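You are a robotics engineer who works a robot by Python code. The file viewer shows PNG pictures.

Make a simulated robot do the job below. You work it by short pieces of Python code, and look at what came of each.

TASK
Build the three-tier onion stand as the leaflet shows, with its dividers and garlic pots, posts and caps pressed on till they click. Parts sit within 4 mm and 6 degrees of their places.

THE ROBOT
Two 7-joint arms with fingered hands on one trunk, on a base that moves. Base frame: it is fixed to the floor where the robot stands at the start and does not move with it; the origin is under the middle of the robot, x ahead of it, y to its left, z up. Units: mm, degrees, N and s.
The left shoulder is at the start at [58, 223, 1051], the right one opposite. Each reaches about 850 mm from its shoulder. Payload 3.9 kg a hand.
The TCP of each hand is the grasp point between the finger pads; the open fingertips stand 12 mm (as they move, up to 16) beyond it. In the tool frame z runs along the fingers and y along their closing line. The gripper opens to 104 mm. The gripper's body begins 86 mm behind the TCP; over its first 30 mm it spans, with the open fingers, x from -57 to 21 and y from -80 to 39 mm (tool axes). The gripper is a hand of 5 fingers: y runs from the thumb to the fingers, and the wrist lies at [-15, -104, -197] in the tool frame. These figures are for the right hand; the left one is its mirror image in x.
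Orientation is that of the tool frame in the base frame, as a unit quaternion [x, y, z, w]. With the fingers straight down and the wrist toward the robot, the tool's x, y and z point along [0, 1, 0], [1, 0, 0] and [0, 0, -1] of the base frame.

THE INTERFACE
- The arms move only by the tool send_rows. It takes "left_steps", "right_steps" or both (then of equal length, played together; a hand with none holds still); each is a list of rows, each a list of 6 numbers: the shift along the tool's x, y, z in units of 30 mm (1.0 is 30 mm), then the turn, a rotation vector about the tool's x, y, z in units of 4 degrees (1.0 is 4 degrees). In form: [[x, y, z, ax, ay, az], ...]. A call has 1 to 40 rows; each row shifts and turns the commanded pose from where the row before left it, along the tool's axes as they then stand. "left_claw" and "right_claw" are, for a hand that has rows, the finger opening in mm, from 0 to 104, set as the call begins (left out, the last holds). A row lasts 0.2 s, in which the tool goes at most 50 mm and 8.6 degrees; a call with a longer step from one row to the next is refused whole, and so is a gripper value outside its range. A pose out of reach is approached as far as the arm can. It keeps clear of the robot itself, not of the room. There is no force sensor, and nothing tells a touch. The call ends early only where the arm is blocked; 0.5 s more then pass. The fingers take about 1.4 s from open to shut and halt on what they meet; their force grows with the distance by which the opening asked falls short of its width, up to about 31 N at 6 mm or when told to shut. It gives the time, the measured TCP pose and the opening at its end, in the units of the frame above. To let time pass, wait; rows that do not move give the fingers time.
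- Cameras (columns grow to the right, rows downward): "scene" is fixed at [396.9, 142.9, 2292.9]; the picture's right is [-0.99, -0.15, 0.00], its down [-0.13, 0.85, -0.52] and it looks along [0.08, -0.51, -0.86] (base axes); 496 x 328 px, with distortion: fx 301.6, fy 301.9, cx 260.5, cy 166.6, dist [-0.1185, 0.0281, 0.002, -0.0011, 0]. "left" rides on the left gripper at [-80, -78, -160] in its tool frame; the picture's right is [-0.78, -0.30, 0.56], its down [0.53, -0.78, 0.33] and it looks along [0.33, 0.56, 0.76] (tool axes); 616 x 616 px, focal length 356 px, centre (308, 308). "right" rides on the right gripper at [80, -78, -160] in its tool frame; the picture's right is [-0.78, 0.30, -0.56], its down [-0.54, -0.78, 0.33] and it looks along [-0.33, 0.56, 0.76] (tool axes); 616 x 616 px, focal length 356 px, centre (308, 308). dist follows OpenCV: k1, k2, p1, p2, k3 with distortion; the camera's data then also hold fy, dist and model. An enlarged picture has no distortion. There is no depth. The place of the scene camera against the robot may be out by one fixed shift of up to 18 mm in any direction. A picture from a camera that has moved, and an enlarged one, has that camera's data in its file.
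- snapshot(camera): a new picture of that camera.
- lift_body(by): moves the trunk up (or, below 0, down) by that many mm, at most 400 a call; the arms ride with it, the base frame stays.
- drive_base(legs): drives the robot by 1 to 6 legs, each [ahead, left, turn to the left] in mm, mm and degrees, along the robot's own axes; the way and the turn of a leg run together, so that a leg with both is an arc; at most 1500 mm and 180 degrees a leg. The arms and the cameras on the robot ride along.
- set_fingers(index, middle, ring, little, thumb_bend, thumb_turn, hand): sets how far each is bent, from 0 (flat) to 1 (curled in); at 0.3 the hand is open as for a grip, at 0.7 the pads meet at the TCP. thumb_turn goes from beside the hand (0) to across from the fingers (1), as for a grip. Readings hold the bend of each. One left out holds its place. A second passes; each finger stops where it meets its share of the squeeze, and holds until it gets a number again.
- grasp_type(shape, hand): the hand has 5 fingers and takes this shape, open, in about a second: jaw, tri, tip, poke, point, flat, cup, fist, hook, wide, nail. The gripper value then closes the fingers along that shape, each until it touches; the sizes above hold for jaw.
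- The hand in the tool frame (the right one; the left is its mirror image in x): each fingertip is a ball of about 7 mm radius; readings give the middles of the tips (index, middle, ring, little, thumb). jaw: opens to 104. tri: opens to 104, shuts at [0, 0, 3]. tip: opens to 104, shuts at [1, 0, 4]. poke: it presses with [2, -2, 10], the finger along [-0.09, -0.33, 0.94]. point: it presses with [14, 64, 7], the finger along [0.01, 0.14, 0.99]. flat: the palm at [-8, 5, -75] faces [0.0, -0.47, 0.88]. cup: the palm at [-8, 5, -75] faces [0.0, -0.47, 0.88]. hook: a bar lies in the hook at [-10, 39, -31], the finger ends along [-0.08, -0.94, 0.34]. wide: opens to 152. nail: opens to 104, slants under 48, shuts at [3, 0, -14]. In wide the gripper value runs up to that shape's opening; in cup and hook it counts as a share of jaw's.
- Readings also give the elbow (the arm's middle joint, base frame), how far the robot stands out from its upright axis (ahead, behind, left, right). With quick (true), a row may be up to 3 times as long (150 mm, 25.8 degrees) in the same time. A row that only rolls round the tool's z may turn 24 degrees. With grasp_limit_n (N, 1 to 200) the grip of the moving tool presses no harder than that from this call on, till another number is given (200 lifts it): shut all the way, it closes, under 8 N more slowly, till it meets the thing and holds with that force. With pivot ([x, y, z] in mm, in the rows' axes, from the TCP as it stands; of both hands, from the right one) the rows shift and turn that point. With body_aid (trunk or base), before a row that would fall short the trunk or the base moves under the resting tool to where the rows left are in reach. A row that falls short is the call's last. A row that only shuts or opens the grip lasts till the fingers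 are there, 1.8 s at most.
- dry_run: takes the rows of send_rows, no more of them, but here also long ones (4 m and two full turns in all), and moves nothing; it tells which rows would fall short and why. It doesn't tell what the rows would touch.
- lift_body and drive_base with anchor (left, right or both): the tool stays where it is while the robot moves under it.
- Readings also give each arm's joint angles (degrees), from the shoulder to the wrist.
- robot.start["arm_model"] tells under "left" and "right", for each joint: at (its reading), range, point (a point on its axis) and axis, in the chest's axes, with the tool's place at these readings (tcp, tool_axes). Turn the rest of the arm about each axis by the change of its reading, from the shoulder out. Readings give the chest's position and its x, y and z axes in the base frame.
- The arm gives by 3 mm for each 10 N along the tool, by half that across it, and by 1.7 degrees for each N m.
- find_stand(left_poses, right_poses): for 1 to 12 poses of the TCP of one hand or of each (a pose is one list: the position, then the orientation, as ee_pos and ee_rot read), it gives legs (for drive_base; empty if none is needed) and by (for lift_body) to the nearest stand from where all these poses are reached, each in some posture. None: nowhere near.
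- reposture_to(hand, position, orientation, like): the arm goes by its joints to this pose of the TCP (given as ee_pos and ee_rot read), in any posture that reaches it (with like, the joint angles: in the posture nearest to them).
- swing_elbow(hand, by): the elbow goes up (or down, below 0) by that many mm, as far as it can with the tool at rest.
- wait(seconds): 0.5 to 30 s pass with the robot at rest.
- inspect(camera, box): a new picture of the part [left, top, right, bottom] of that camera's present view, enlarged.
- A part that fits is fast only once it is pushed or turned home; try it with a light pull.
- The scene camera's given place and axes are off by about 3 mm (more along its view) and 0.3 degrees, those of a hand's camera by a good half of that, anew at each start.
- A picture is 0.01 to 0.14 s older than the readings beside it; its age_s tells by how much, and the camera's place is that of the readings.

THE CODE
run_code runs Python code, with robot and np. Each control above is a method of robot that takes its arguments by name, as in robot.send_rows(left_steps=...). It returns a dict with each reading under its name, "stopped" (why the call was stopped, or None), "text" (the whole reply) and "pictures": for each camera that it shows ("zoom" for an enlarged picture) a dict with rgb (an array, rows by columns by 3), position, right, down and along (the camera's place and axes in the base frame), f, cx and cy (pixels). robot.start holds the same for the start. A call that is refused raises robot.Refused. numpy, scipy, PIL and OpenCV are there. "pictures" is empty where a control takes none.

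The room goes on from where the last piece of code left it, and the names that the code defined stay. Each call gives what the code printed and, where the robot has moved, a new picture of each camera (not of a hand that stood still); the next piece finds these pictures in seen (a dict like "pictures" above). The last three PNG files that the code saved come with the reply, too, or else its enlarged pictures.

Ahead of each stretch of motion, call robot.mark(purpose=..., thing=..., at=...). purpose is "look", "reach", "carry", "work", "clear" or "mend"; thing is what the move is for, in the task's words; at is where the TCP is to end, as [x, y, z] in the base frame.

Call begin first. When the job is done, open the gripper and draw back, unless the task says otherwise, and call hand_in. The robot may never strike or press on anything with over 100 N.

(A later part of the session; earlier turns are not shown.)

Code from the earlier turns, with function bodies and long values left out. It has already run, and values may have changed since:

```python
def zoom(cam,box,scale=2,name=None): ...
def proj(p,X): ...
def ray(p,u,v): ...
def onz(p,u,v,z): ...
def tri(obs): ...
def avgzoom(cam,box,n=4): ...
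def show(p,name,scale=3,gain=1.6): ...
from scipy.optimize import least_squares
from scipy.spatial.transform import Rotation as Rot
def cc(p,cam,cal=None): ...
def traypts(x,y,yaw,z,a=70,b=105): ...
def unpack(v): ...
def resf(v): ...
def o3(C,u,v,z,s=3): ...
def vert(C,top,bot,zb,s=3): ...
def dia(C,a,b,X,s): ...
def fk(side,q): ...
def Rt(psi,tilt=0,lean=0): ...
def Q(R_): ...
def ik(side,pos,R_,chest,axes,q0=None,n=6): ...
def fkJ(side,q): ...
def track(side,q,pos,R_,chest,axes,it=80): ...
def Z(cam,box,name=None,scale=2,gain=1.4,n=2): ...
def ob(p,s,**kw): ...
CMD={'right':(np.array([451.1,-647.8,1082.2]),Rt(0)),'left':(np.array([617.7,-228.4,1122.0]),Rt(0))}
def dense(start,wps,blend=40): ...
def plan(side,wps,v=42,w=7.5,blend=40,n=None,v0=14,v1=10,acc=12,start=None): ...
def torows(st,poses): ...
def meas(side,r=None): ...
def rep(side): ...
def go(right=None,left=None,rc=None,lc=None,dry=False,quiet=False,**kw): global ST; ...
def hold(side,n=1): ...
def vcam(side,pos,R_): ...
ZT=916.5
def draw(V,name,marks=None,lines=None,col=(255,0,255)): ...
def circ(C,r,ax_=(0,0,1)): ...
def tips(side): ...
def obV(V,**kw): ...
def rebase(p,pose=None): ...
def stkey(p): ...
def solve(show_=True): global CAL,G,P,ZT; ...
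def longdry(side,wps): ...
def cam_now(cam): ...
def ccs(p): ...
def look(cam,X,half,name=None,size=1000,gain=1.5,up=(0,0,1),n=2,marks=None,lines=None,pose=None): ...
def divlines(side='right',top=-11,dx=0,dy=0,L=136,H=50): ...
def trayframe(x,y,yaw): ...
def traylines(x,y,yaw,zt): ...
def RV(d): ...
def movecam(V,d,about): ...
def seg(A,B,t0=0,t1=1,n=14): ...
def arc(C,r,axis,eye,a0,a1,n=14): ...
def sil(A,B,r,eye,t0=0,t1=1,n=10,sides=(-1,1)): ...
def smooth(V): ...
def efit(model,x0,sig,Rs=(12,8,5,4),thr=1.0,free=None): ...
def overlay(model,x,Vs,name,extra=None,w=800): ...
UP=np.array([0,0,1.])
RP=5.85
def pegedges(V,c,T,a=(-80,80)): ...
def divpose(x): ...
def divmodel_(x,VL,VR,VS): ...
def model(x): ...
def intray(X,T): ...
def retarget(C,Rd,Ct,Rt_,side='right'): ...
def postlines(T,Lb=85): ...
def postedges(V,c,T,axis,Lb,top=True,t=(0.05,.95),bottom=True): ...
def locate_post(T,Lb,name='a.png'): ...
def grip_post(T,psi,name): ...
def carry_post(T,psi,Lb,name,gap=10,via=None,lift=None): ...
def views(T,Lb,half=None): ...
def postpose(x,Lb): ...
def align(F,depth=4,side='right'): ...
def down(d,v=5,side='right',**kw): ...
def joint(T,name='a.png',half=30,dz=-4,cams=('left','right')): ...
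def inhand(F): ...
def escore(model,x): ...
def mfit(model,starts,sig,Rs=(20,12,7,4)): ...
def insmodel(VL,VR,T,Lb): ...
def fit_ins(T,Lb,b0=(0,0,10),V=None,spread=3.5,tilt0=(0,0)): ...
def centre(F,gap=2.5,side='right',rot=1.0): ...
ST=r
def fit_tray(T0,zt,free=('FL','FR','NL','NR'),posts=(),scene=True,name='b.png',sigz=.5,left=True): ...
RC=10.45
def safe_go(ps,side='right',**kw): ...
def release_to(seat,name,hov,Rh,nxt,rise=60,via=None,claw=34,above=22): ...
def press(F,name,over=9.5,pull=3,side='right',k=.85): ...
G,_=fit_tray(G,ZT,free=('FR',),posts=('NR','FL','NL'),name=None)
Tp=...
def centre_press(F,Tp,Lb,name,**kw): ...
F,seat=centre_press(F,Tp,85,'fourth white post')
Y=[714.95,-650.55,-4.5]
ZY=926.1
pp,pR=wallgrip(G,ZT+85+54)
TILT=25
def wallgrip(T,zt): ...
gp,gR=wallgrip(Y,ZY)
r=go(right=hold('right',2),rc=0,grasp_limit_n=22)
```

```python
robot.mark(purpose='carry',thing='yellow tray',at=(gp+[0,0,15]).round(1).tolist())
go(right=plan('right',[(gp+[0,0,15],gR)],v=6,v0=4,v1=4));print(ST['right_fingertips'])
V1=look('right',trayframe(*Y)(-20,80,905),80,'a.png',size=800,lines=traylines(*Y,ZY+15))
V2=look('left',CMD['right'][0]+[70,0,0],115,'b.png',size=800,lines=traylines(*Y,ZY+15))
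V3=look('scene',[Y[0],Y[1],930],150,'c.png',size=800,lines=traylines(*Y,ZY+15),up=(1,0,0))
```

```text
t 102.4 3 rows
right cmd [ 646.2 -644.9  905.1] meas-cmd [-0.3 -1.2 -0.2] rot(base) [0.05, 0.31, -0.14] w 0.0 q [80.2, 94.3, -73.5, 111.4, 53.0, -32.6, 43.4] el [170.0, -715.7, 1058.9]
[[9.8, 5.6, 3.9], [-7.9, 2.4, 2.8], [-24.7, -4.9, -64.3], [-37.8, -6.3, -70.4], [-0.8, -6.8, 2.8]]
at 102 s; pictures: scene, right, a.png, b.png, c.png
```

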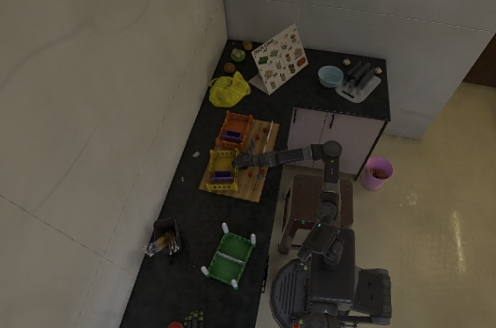

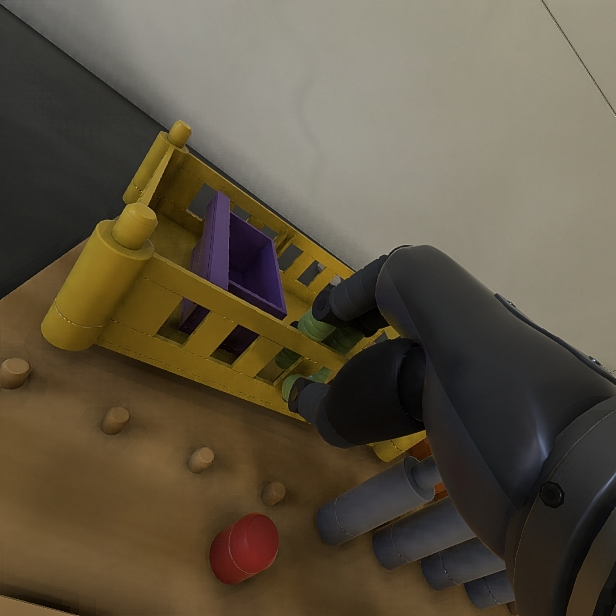

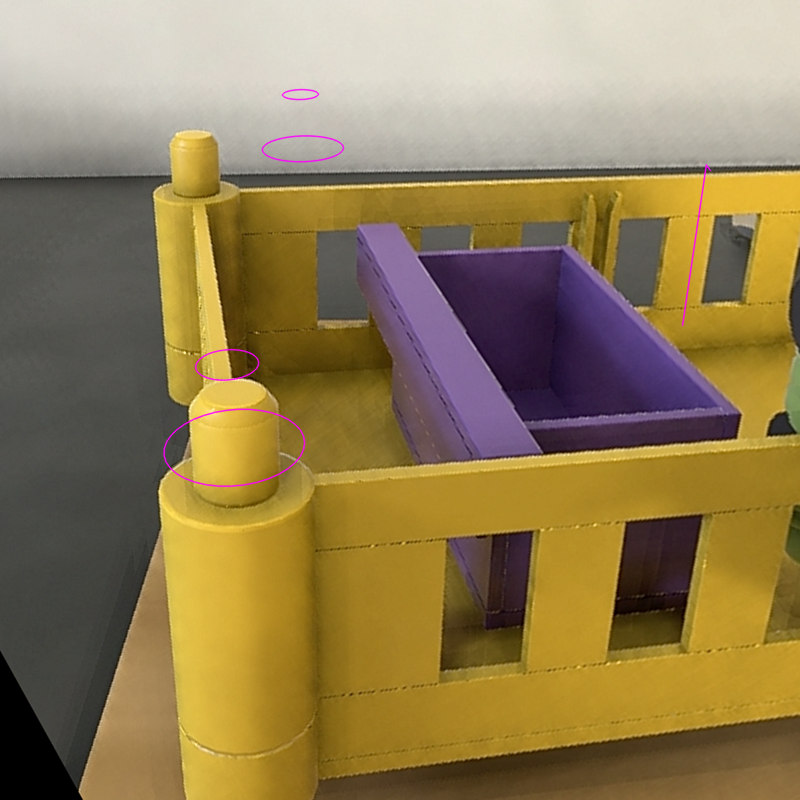

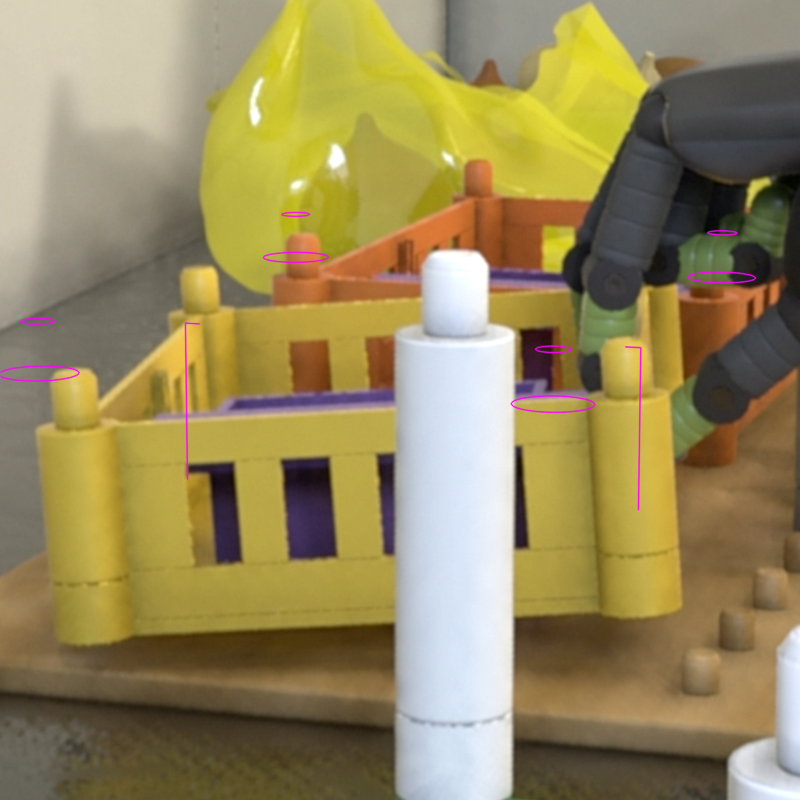

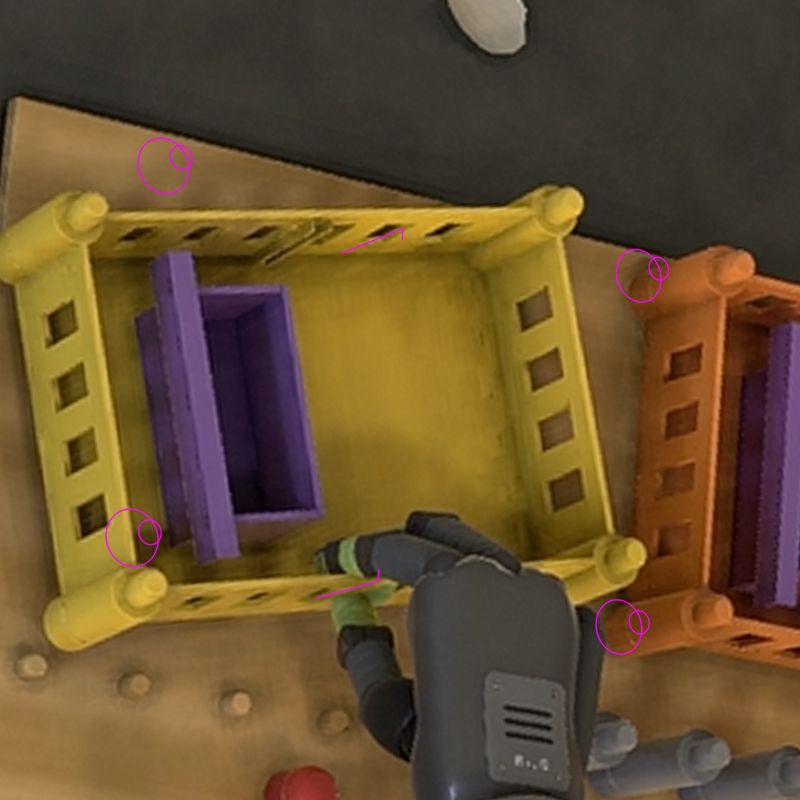

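```python
LOC={'FL':np.array([70,105,0.]),'FR':np.array([70,-105,0.]),'NL':np.array([-70,105,0.]),'NR':np.array([-70,-105,0.])}
def tpose(x):
    return np.array(x[:3]),Rot.from_euler('z',x[3],degrees=True).as_matrix()@RV([x[4],x[5],0])
def pnp_tray(picks,x0):
    def f(x):
        C,Rm=tpose(x);return np.concatenate([proj(V,C+Rm@LOC[k])[0]-uv for V,d in picks for k,uv in d.items()])
    s=least_squares(f,x0);C,Rm=tpose(s.x);print('pose',s.x,'res',np.abs(s.fun).max().round(1));print({k:(C+Rm@v).round(1) for k,v in LOC.items()});return s.x
xt=pnp_tray([(V1,dict(FL=(194,137),NL=(236,391))),(V2,dict(FL=(75,371),FR=(199,268),NL=(628,341))),(V3,dict(FL=(95,208),FR=(568,202),NL=(151,587),NR=(631,553)))],[Y[0],Y[1],ZY+15,0,0,0])
V4=look('right',CMD['right'][0]+[0,0,5],32,'a.png',size=800,marks=tips('right'))
V5=look('scene',CMD['right'][0],45,'b.png',size=700,up=(1,0,0),n=4)
```

```text
pose [ 718.7 -636.9  936.     7.7    2.4    4.5] res 9.6
{'FL': array([ 773.9, -523.4,  934.9]), 'FR': array([ 801.8, -731.4,  926.1]), 'NL': array([ 635.6, -542.4,  945.8]), 'NR': array([ 663.5, -750.4,  937. ])}
at 102 s; pictures: a.png, b.png
```

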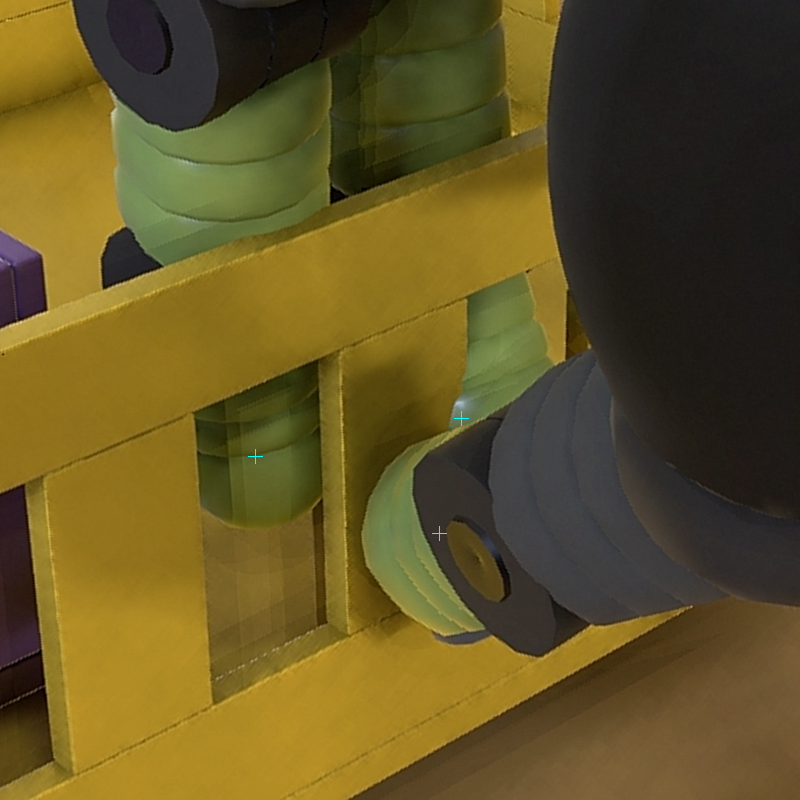

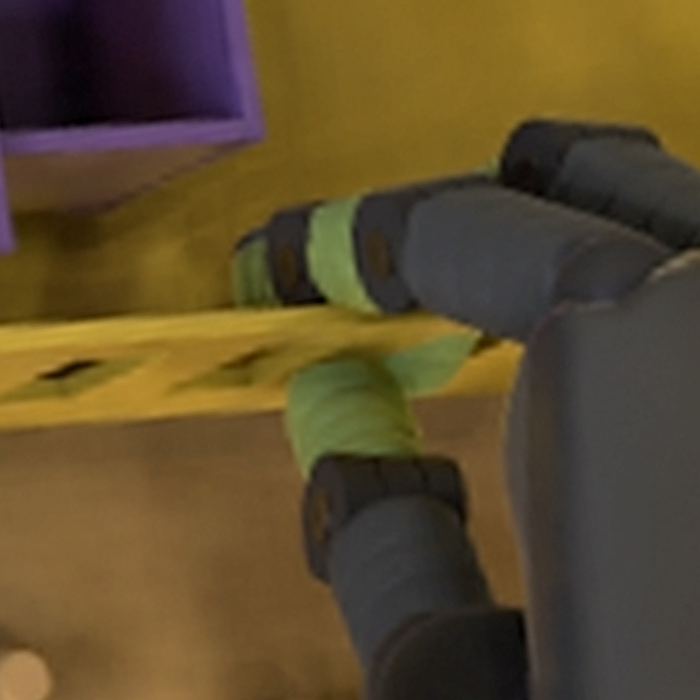

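```python
def tray_to(xt,Ct,yaw,extra_pitch=0):
    C,Rm=tpose(xt);Rtg=tpose([0,0,0,yaw,0,-extra_pitch])[1];return retarget(C,Rm,np.array(Ct,float),Rtg)
tp,tR=tray_to(xt,[xt[0],xt[1]+3,ZY+35],xt[3],2)
robot.mark(purpose='carry',thing='yellow tray',at=tp.round(1).tolist())
go(right=plan('right',[(tp,tR)],v=6,w=1.8,v0=4,v1=3));print(ST['right_fingertips'])
def tlines(x):
    C,Rm=tpose(x);a=Rm[:,2];return [circ(C+Rm@v-d*a,r_,a) for v in LOC.values() for d,r_ in((0,3.8),(14,RC),(68,RC))]
xe=np.r_[xt[0],xt[1]+3,ZY+35,xt[3],0,-2]
V1=look('right',tpose(xe)[0]+tpose(xe)[1]@[-20,85,-20],75,'a.png',size=800,lines=tlines(xe))
V2=look('left',xe[:3]-[0,0,30],115,'b.png',size=800,lines=tlines(xe))
V3=look('scene',xe[:3]-[0,0,10],150,'c.png',size=800,lines=tlines(xe),up=(1,0,0))
```

```text
t 103.7 5 rows
right cmd [ 650.3 -642.8  922.2] meas-cmd [0.4 0.1 0.1] rot(base) [-0.0, -0.15, 0.03] w 0.0 q [80.8, 95.8, -75.5, 114.2, 37.7, -28.1, 56.5] el [164.7, -717.5, 1060.8]
[[8.0, 4.9, 4.2], [-10.3, 1.8, 3.5], [-24.7, -4.9, -64.3], [-37.8, -6.3, -70.4], [-3.0, -6.7, 2.1]]
at 104 s; pictures: scene, right, a.png, b.png, c.png
```

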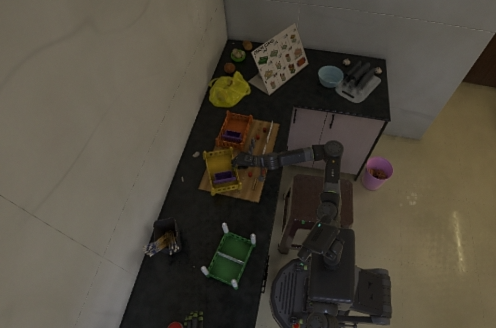

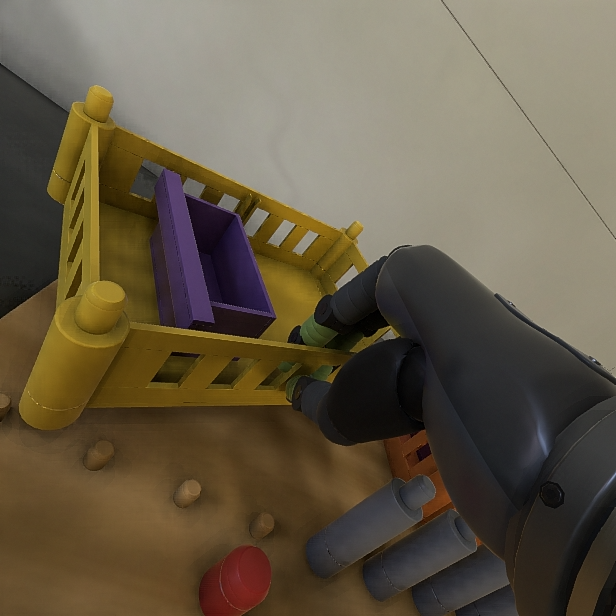

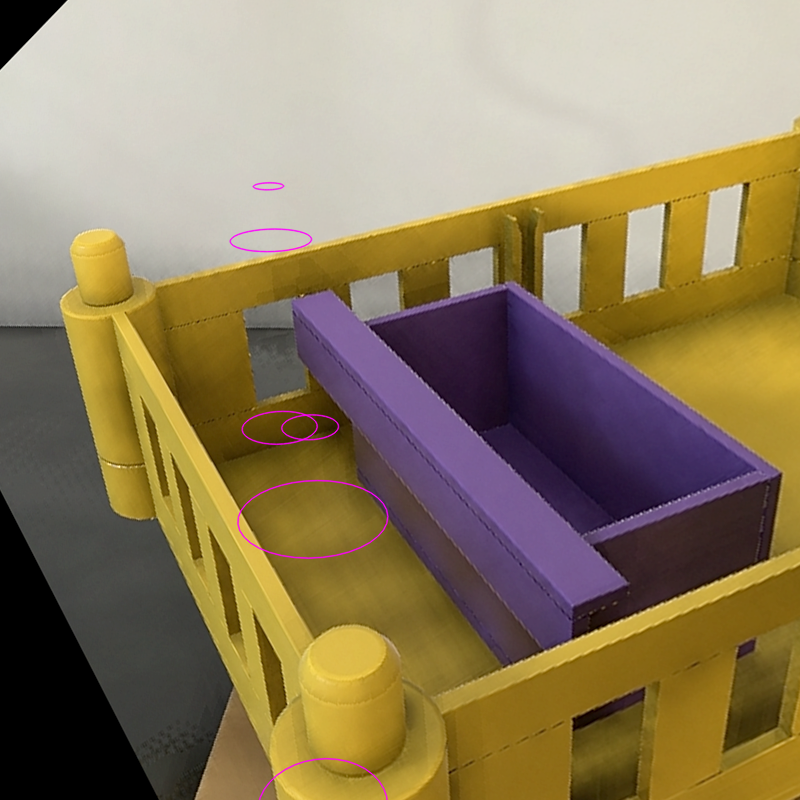

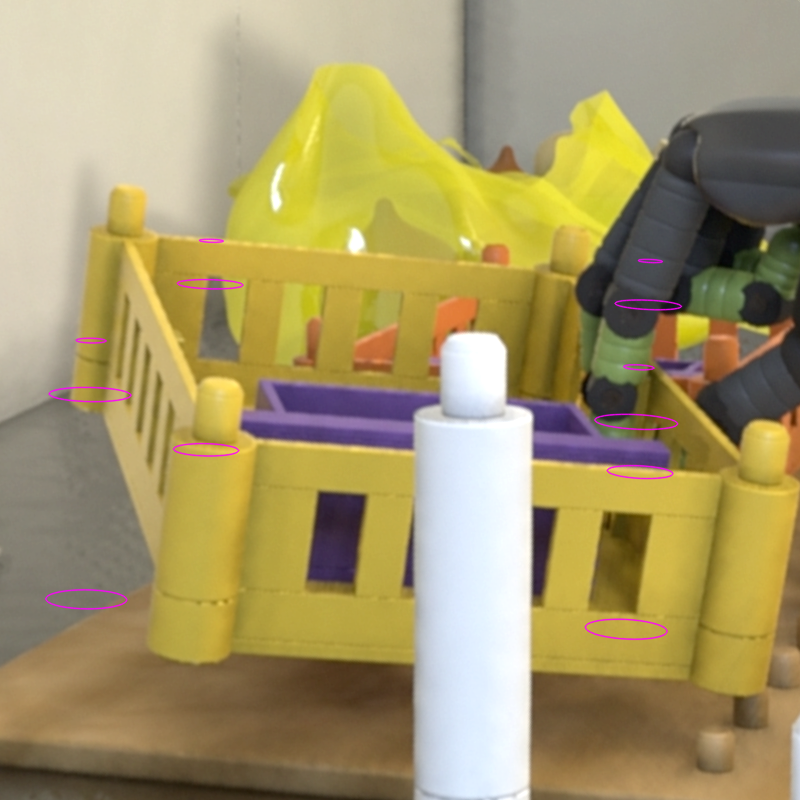

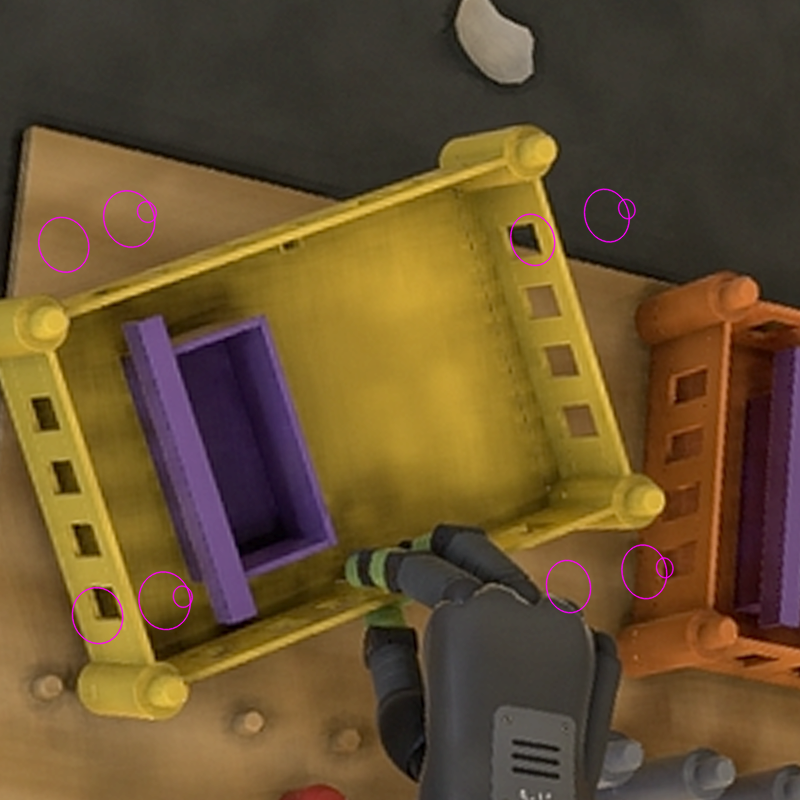

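```python
xt=pnp_tray([(V1,dict(FL=(97,238),NL=(348,652))),(V2,dict(FL=(221,381),FR=(128,188),NL=(767,425),NR=(573,230))),(V3,dict(FL=(46,326),FR=(541,150),NL=(172,691),NR=(650,500)))],xe)
def inhand6(x):
    C,Rm=tpose(x);p,R_=CMD['right'];print('TCP in tray frame',Rm.T@(p-C),'tips',[ (Rm.T@(t-C)).round(1).tolist() for t in np.array(tips('right'))[[0,1,4]]]);print('tool axes in tray',(Rm.T@R_).T.round(2).tolist())
inhand6(xt)
V4=look('right',CMD['right'][0]+[0,0,5],32,'a.png',size=800,marks=tips('right'))
V5=look('left',CMD['right'][0]+[0,0,5],40,'b.png',size=700,marks=tips('right'))
```

```text
pose [ 708.6 -611.1  964.9   24.2   -6.7   -6.3] res 11.1
{'FL': array([ 729.8, -486.8,  960.4]), 'FR': array([ 813.9, -677.6,  984.7]), 'NL': array([ 603.2, -544.5,  945. ]), 'NR': array([ 687.4, -735.4,  969.3])}
TCP in tray frame [-70.5  -0.5 -35.5] tips [[-61.2, 3.6, -37.1], [-72.8, -10.9, -38.3], [-76.6, -0.5, -40.1]]
tool axes in tray [[0.48, 0.88, 0.03], [0.8, -0.45, 0.39], [0.36, -0.16, -0.92]]
at 104 s; pictures: a.png, b.png
```

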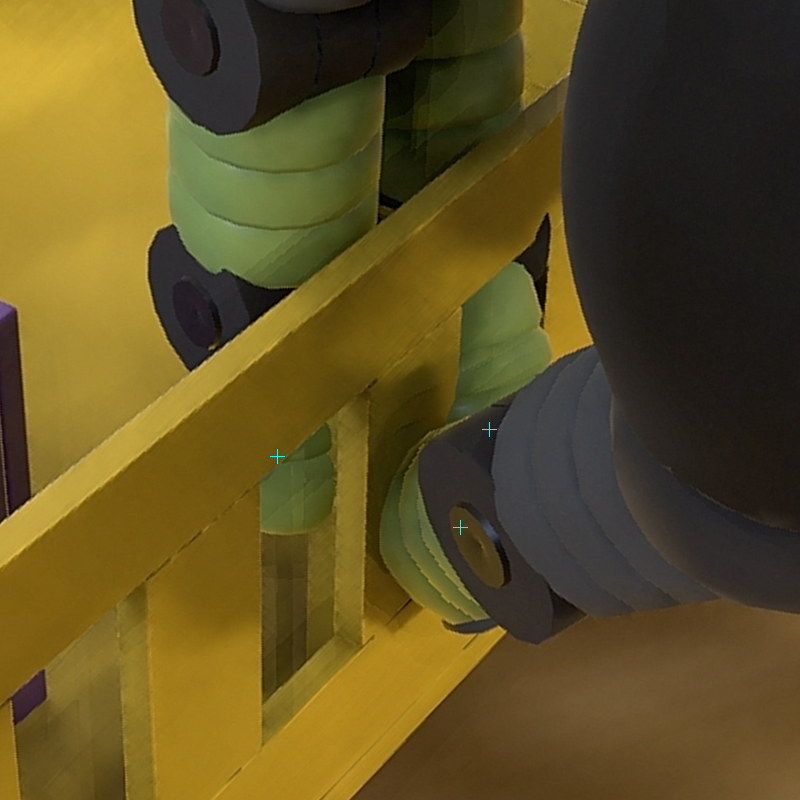

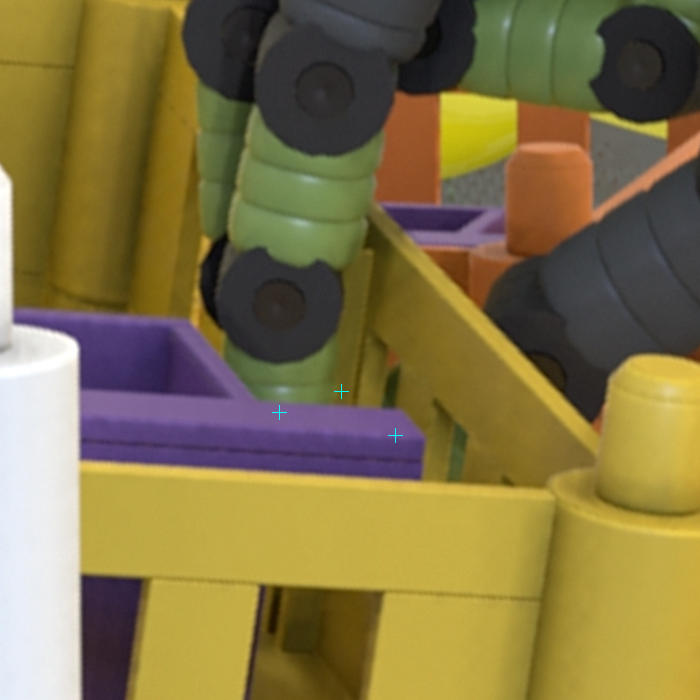

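```python
G,_=fit_tray(G,ZT,free=(),posts=('NR','FL','NL','FR'),name=None,scene=False) if False else (G,0)
ZP=ZT+85
def tposeR(C,yaw):return tray_to(xt,C,yaw)
w1_=tposeR([xt[0]-10,xt[1]+15,1010],20)
w2_=tposeR([660,-480,1100],8)
w3_=tposeR([G[0],G[1],1100],G[2])
w4_=tposeR([G[0],G[1],ZP+54-5],G[2])
print(w4_[0],w4_[1].T)
ps=plan('right',[w1_,w2_,w3_,w4_],v=30,w=5)
go(right=ps,dry=True)
chp=np.array(ST['chest position']);chx=ST['chest axes']
for dz in(0,100,200):print(dz,track('right',[120,20,-80,110,80,-90,80],*w4_,chp+[0,0,dz],chx),track('right',[120,20,-80,110,80,-90,80],*w3_,chp+[0,0,dz],chx))
```

```text
[ 516.2 -165.9 1016. ] [[ 0.7  0.7  0. ]
 [ 0.7 -0.6  0.4]
 [ 0.3 -0.2 -0.9]]
22 rows: every row is in reach
right fingertips at the last pose, as now bent (base frame): [[527.0, -164.0, 1015.0], [513.0, -175.0, 1014.0], [476.0, -166.0, 1073.0], [466.0, -173.0, 1077.0], [511.0, -164.0, 1012.0]]
0 (np.float64(0.0), array([ 152.,   -7., -108.,  111.,  100., -104.,  143.]), array([ 377., -328., 1305.])) (np.float64(0.0), array([ 156.,   -4., -105.,  107.,  101., -107.,  136.]), array([ 359., -344., 1321.]))
100 (np.float64(0.0), array([ 140.,  -13., -114.,  114.,   93., -102.,  157.]), array([ 421., -293., 1349.])) (np.float64(0.0), array([ 147.,  -10., -111.,  113.,   97., -102.,  151.]), array([ 398., -309., 1381.]))
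200 (np.float64(0.0), array([ 119.,  -16., -120.,  111.,   80., -108.,  166.]), array([ 471., -279., 1347.])) (np.float64(0.0), array([ 130.,  -16., -118.,  113.,   87., -104.,  163.]), array([ 448., -281., 1403.]))
at 104 s; pictures: scene
```

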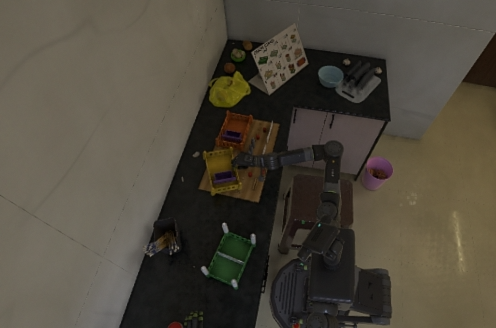

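```python
def tray_from_hand(xt,oldcmd):
    C,Rm=tpose(xt);p0,R0_=oldcmd;p,R_=CMD['right'];D=R_@R0_.T;C2=p+D@(C-p0);R2_=D@Rm
    yaw=np.degrees(np.arctan2(R2_[1,0]-R2_[0,1],R2_[0,0]+R2_[1,1]));rv=np.degrees(Rot.from_matrix(Rot.from_euler('z',-yaw,degrees=True).as_matrix()@R2_).as_rotvec())
    return np.r_[C2,yaw+rv[2],rv[0],rv[1]]
old=CMD['right'];imgA=robot.snapshot(camera='right')['pictures']['right']['rgb']
w1_=tposeR([xt[0]-15,xt[1]+30,1050],16)
robot.mark(purpose='carry',thing='yellow tray',at=w1_[0].round(1).tolist())
go(right=plan('right',[w1_],v=18,w=2.5,v0=6,v1=6,acc=5));print(ST['right_fingertips'])
xe=tray_from_hand(xt,old)
V1=look('right',tpose(xe)[0]+tpose(xe)[1]@[-10,85,-20],90,'a.png',size=800,lines=tlines(xe))
V2=look('left',xe[:3]-[0,0,30],130,'b.png',size=800,lines=tlines(xe))
V3=look('scene',xe[:3]-[0,0,10],150,'c.png',size=800,lines=tlines(xe),up=(1,0,0))
```

```text
t 105.8 9 rows
right cmd [ 626.  -601.  1014.5] meas-cmd [0.4 1.1 0.3] rot(base) [0.14, 0.1, 0.12] w 0.0 q [89.5, 89.4, -58.7, 119.6, 59.0, -63.9, 48.9] el [196.5, -715.0, 1057.2]
[[8.4, 5.0, 3.9], [-8.7, 1.0, 3.3], [-24.7, -4.9, -64.3], [-37.8, -6.3, -70.4], [-2.5, -7.3, 2.0]]
at 106 s; pictures: scene, right, a.png, b.png, c.png
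```

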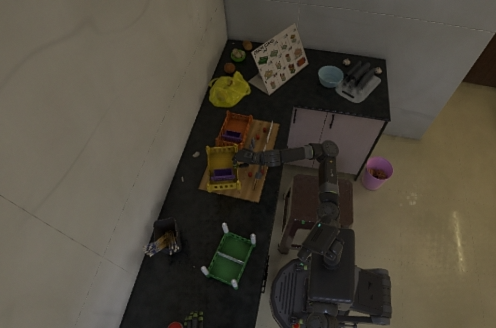

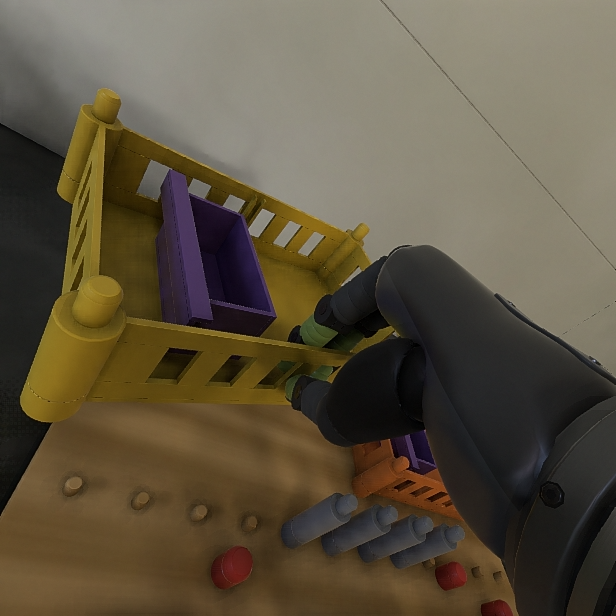

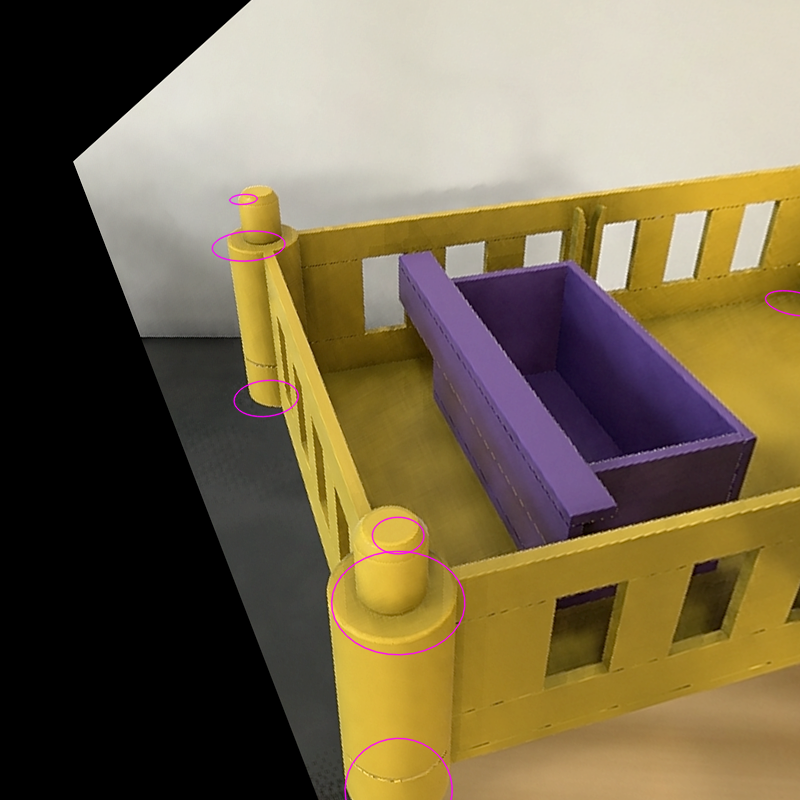

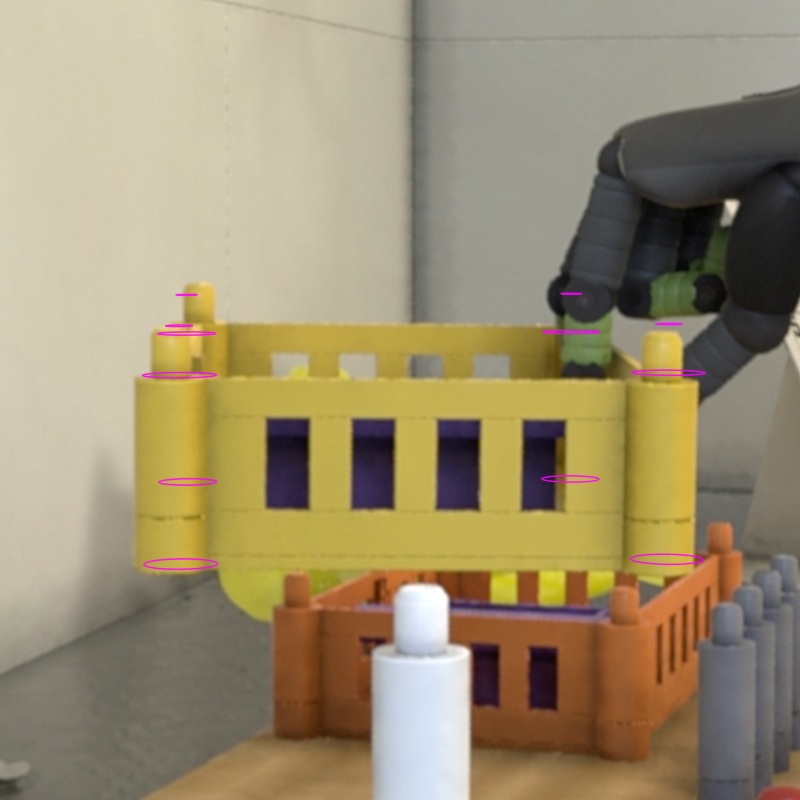

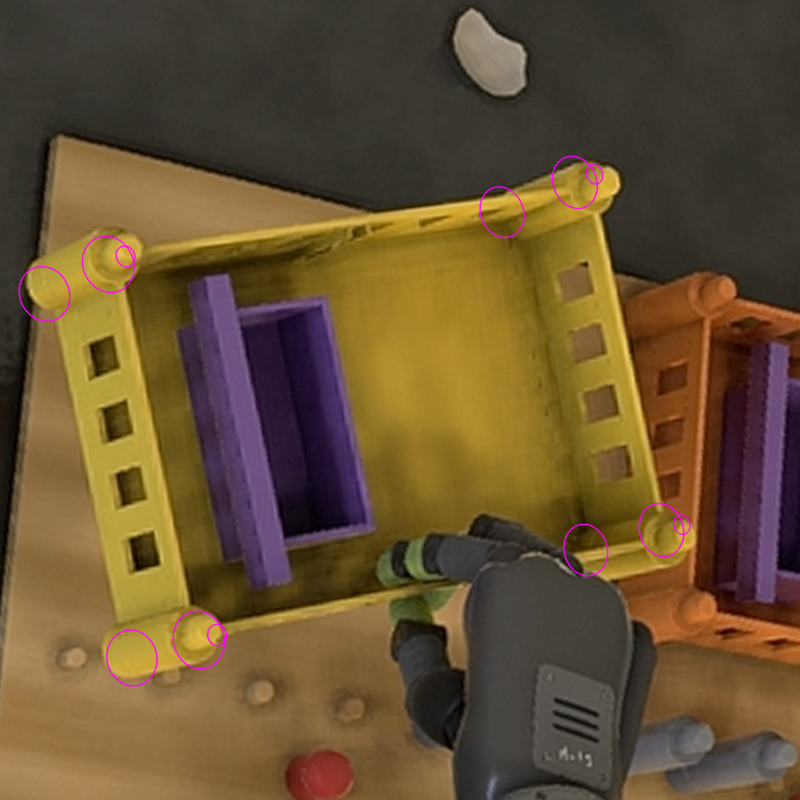

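```python
GP,ZP=fit_tray(G,ZT+85,name='c.png',sigz=1)
print(GP,ZP)
xt=pnp_tray([(V1,dict(FL=(258,190),NL=(392,528))),(V2,dict(FL=(171,330),FR=(199,284),NL=(663,333))),(V3,dict(FL=(131,249),FR=(607,181),NL=(213,637)))],xe)
old=CMD['right']
w2_=tposeR([665,-510,1108],9);w3_=tposeR([GP[0]+3,GP[1]-12,1108],GP[2]);w4_=tposeR([GP[0],GP[1],ZP+68+12],GP[2])
robot.mark(purpose='carry',thing='yellow tray',at=w4_[0].round(1).tolist())
safe_go(plan('right',[w2_,w3_,w4_],v=28,w=3,v0=6,v1=5,acc=5,blend=[45,22]));print(ST['right_fingertips'])
xe=tray_from_hand(xt,old)
V2=look('left',xe[:3]-[0,0,55],140,'b.png',size=900,lines=tlines(xe))
V3=look('scene',xe[:3]-[0,0,10],150,'a.png',size=800,lines=tlines(xe),up=(1,0,0))
```

```text
scores [1230, 1230, 1230, 1230, 1202]
fit: edges found 95%, median 0.9 px
tray change [ 0.02 -0.41 -0.02  0.82] +- [0.03 0.1  0.02 0.08]
[np.float64(585.006585519912), np.float64(-181.9329777419852), np.float64(-13.24403523061842)] 1003.2684142610094
pose [ 693.2 -583.  1051.    14.3   -1.    -0.5] res 7.3
{'FL': array([ 735.1, -464. , 1049.9]), 'FR': array([ 786.9, -667.4, 1053.3]), 'NL': array([ 599.4, -498.6, 1048.7]), 'NR': array([ 651.3, -702. , 1052.2])}
t 111.4 22 rows
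right cmd [ 516.9 -166.2 1047.3] meas-cmd [-0.5 -0.5  1.1] rot(base) [0.06, -0.11, 0.07] w 0.0 q [149.2, -1.8, -100.5, 110.0, 96.2, -111.3, 139.4] el [387.7, -360.2, 1297.6]
[[8.1, 5.0, 4.2], [-9.2, 0.2, 3.9], [-24.7, -4.9, -64.3], [-37.8, -6.3, -70.4], [0.9, -5.7, 2.4]]
at 111 s; pictures: scene, right, c.png, b.png, a.png
```

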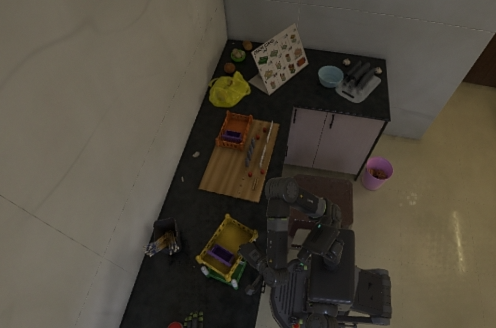

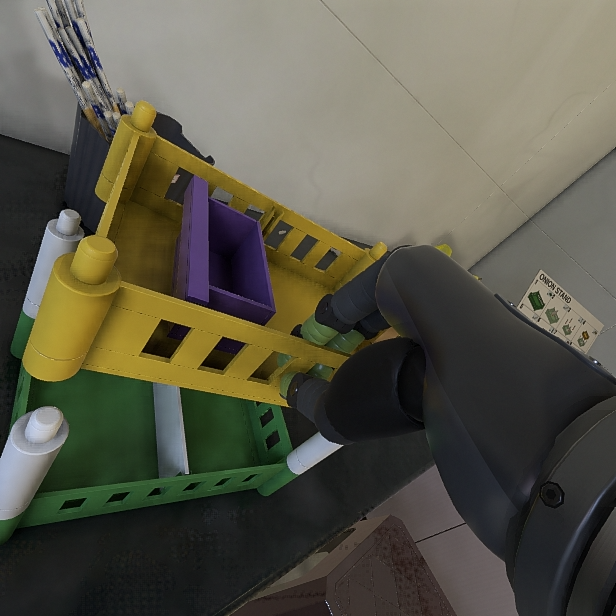

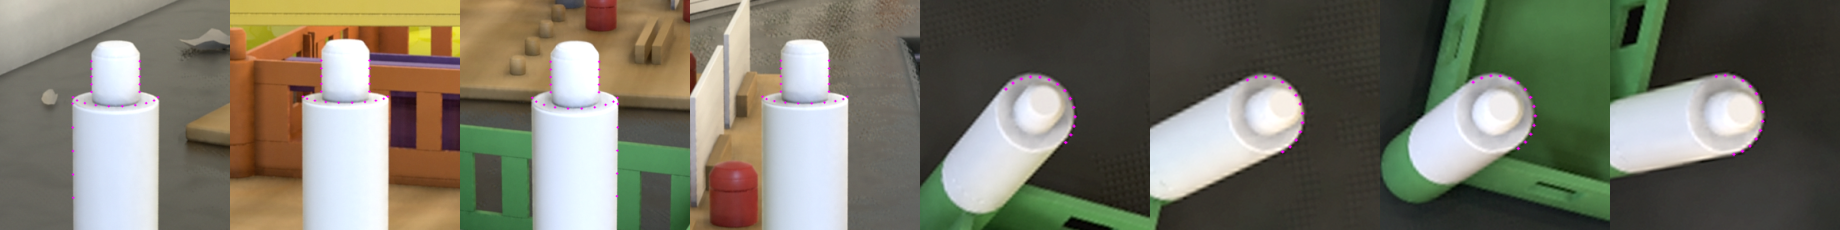

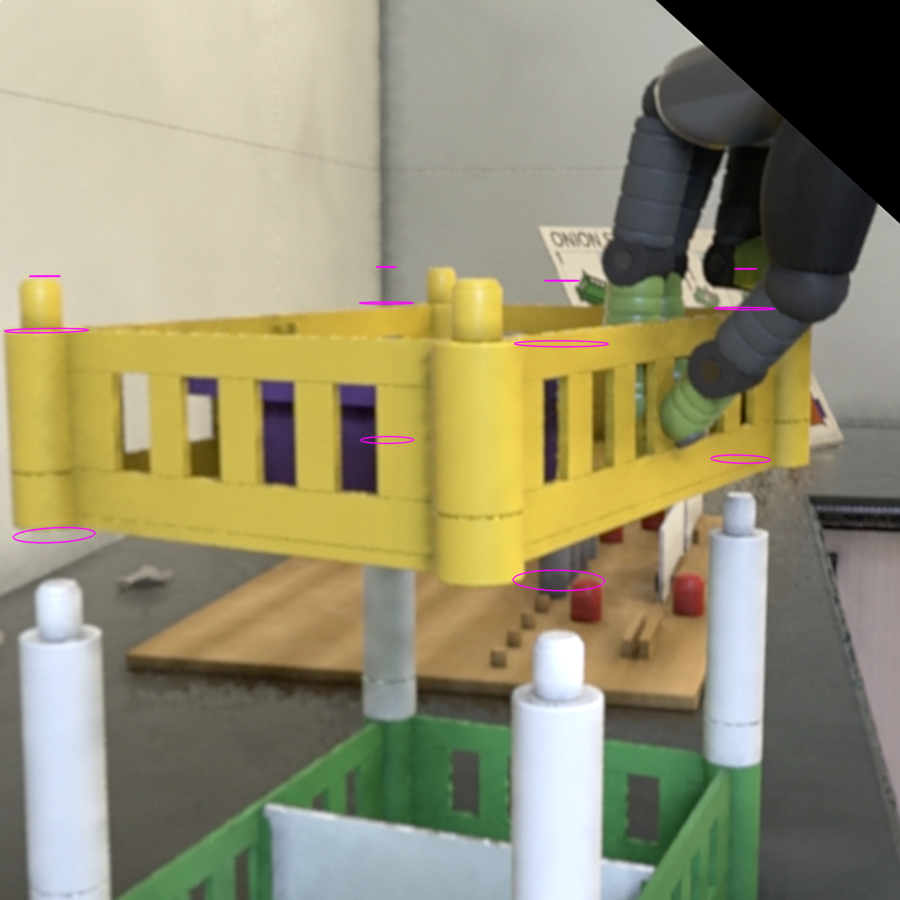

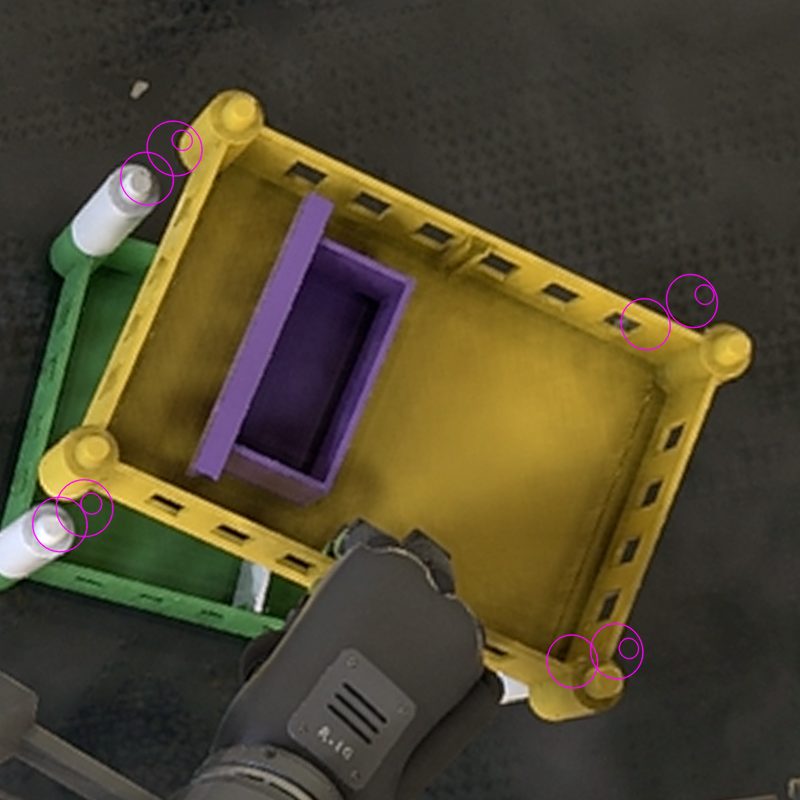

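```python
xt=pnp_tray([(V2,dict(FL=(41,279),FR=(441,268),NL=(477,279))),(V3,dict(FL=(239,110),FR=(731,348),NL=(94,448),NR=(607,679)))],xe)
def fit_held_tray(x0,sc=('FL','FR','NL','NR'),name='a.png',Rs=(16,10,6,4),sig=(4,4,3,3,2,2)):
    C,Rm=tpose(x0)
    VL={k:look('left',C+Rm@(LOC[k]-[0,0,45]),52,size=520,n=1) for k in('FL','NL','NR')}
    VS={k:look('scene',C+Rm@(LOC[k]-[0,0,12]),30,size=300,up=(1,0,0),n=3) for k in sc}
    for V in VS.values():V['sig']=2
    def m(x):
        C,Rm=tpose(x);a=Rm[:,2];E=[]
        for k,V in VL.items():
            e=V['position'];T=C+Rm@LOC[k];L=[arc(T-67.6*a,RC,a,e,*((-70,70) if k=='NL' else (-75,10) if k=='FL' else (10,75)),8)]
            if k!='NR':L+=sil(T-13*a,T-5*a,RP,e,n=5)
            L+=sil(T-66*a,T-(17 if k!='NR' else 40)*a,RC,e,n=10,sides=(-1,) if k=='FL' else (1,))
            E+=[(V,V,l) for l in L]
        for k,V in VS.items():
            e=V['position'];T=C+Rm@LOC[k];ang=np.degrees(np.arctan2(*np.sign(LOC[k][[1,0]])));t=np.radians(np.linspace(ang-95,ang+95,14))
            pts=T-14*a+RC*(np.outer(np.cos(t),Rm[:,0])+np.outer(np.sin(t),Rm[:,1]));E+=[(V,V,pts)]
        return E
    x,cv_=efit(m,x0,sig,Rs=Rs)
    overlay(m,x,list(VL.values())+list(VS.values()),name,w=260)
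    return x
def tray_err(x,T,zt):
    C,Rm=tpose(x);pts=traypts(*T,zt)
    print('pose',x.round(2).tolist(),'socket-peg',{k:(C+Rm@(v-[0,0,68])-pts[k]).round(1).tolist() for k,v in LOC.items()})
xt=fit_held_tray(xt,sc=('FL','FR','NL'));tray_err(xt,GP,ZP)
```

```text
pose [ 584.8 -188.2 1083.1  -22.4   -0.2    0.7] res 4.2
{'FL': array([ 689.6, -117.8, 1082. ]), 'FR': array([ 609.5, -311.9, 1082.5]), 'NL': array([ 560.2,  -64.4, 1083.7]), 'NR': array([ 480.1, -258.5, 1084.3])}
fit: edges found 94%, median 0.8 px
pose [585.38, -191.14, 1081.82, -22.35, -0.09, 0.69] socket-peg {'FL': [12.0, -24.7, 9.6], 'FR': [-19.7, -14.5, 9.9], 'NL': [18.9, -3.5, 11.2], 'NR': [-12.9, 6.7, 11.6]}
at 111 s; pictures: a.png
```

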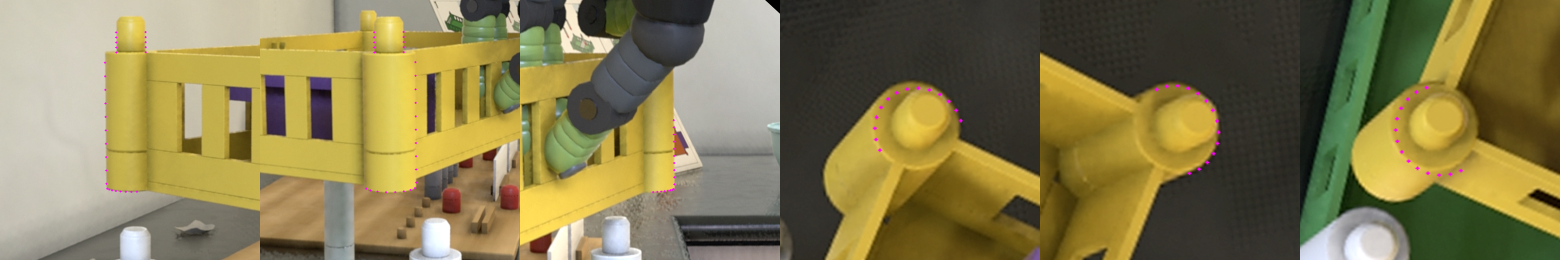

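```python
def fit_held_tray(x0,T,zt,name='a.png',Rs=(16,10,6,4),rightcam=True,kl=('FL','NL','NR')):
    C,Rm=tpose(x0);pts=traypts(*T,zt)
    VL={k:look('left',C+Rm@(LOC[k]-[0,0,45]),52,size=520,n=1) for k in kl}
    VS=look('scene',C-[0,0,10],150,size=1000,up=(1,0,0),n=3);VS['sig']=1.8
    VR={k:look('right',(C+Rm@(LOC[k]-[0,0,40])+pts[k]-[0,0,14])/2,h,size=520,n=1) for k,h in(('NL',55),('FL',62))} if rightcam else {}
    def m(x):
        C,Rm=tpose(x[:6]);a=Rm[:,2];E=[];f=lambda *v:C+Rm@np.array(v,float)
        for k,V in VL.items():
            e=V['position'];Tt=C+Rm@LOC[k];L=[arc(Tt-67.6*a,RC,a,e,*((-70,70) if k=='NL' else (-75,10) if k=='FL' else (10,75)),8)]
            if k!='NR':L+=sil(Tt-13*a,Tt-5*a,RP,e,n=5)
            L+=sil(Tt-66*a,Tt-(17 if k!='NR' else 40)*a,RC,e,n=10,sides=(-1,) if k=='FL' else (1,))
            E+=[(V,V,l) for l in L]
        e=VS['position']
        E+=[(VS,VS,arc(C+Rm@LOC[k]-14*a,RC,a,e,100,260,10)) for k in('FL','FR')]
        E+=[(VS,VS,seg(f(71.5,-85,-14),f(71.5,85,-14),n=20)),(VS,VS,seg(f(-50,-106.5,-14),f(50,-106.5,-14),n=20))]
        for k,V in VR.items():
            c=movecam(V,x[6:12],pts['NL']);e=c['position'];Tt=C+Rm@LOC[k];Tp=pts[k]
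            if k=='NL':L=sil(Tt-66*a,Tt-17*a,RC,e,n=8,sides=(-1,))+[arc(Tt-14*a,RC,a,e,-80,50,8),arc(Tt-67.6*a,RC,a,e,-70,40,8)]+sil(Tp-50*UP,Tp-17*UP,RC,e,n=6)+[arc(Tp-14*UP,RC,UP,e,-70,70,8)]
            else:L=sil(Tt-50*a,Tt-17*a,RC,e,n=8,sides=(-1,))+sil(Tt-13*a,Tt-5*a,RP,e,n=5)+sil(Tp-60*UP,Tp-20*UP,RC,e,n=6,sides=(-1,))
            E+=[(V,c,l) for l in L]
        return E
    x,cv_=mfit(m,[np.r_[np.array(x0[:6])+[0,dy,0,0,0,0],0,1.5,0,0,0,0] for dy in(0,2,-2)],[4,4,3,3,2,2,2,2,2,.2,.2,.2],Rs=Rs)
    ims=[]
    overlay(m,x,list(VL.values())+list(VR.values()),name,w=340);overlay(m,x,[VS],'c.png',w=600)
    print('cam',x[6:].round(2));tray_err(x[:6],T,zt)
    return x[:6]
xt=fit_held_tray(np.r_[584.8,-188.2,1082.5,-22.4,-.2,.7],GP,ZP)
```

```text
scores [1690, 1690, 1689]
fit: edges found 97%, median 0.9 px
cam [ 1.6 -0.1 -2.5  0.3 -0.3  0.1]
pose [585.34, -190.63, 1081.94, -22.37, -0.06, 0.69] socket-peg {'FL': [12.0, -24.2, 9.7], 'FR': [-19.8, -13.9, 9.9], 'NL': [18.9, -3.0, 11.4], 'NR': [-12.9, 7.3, 11.6]}
at 111 s; pictures: a.png, c.png
```

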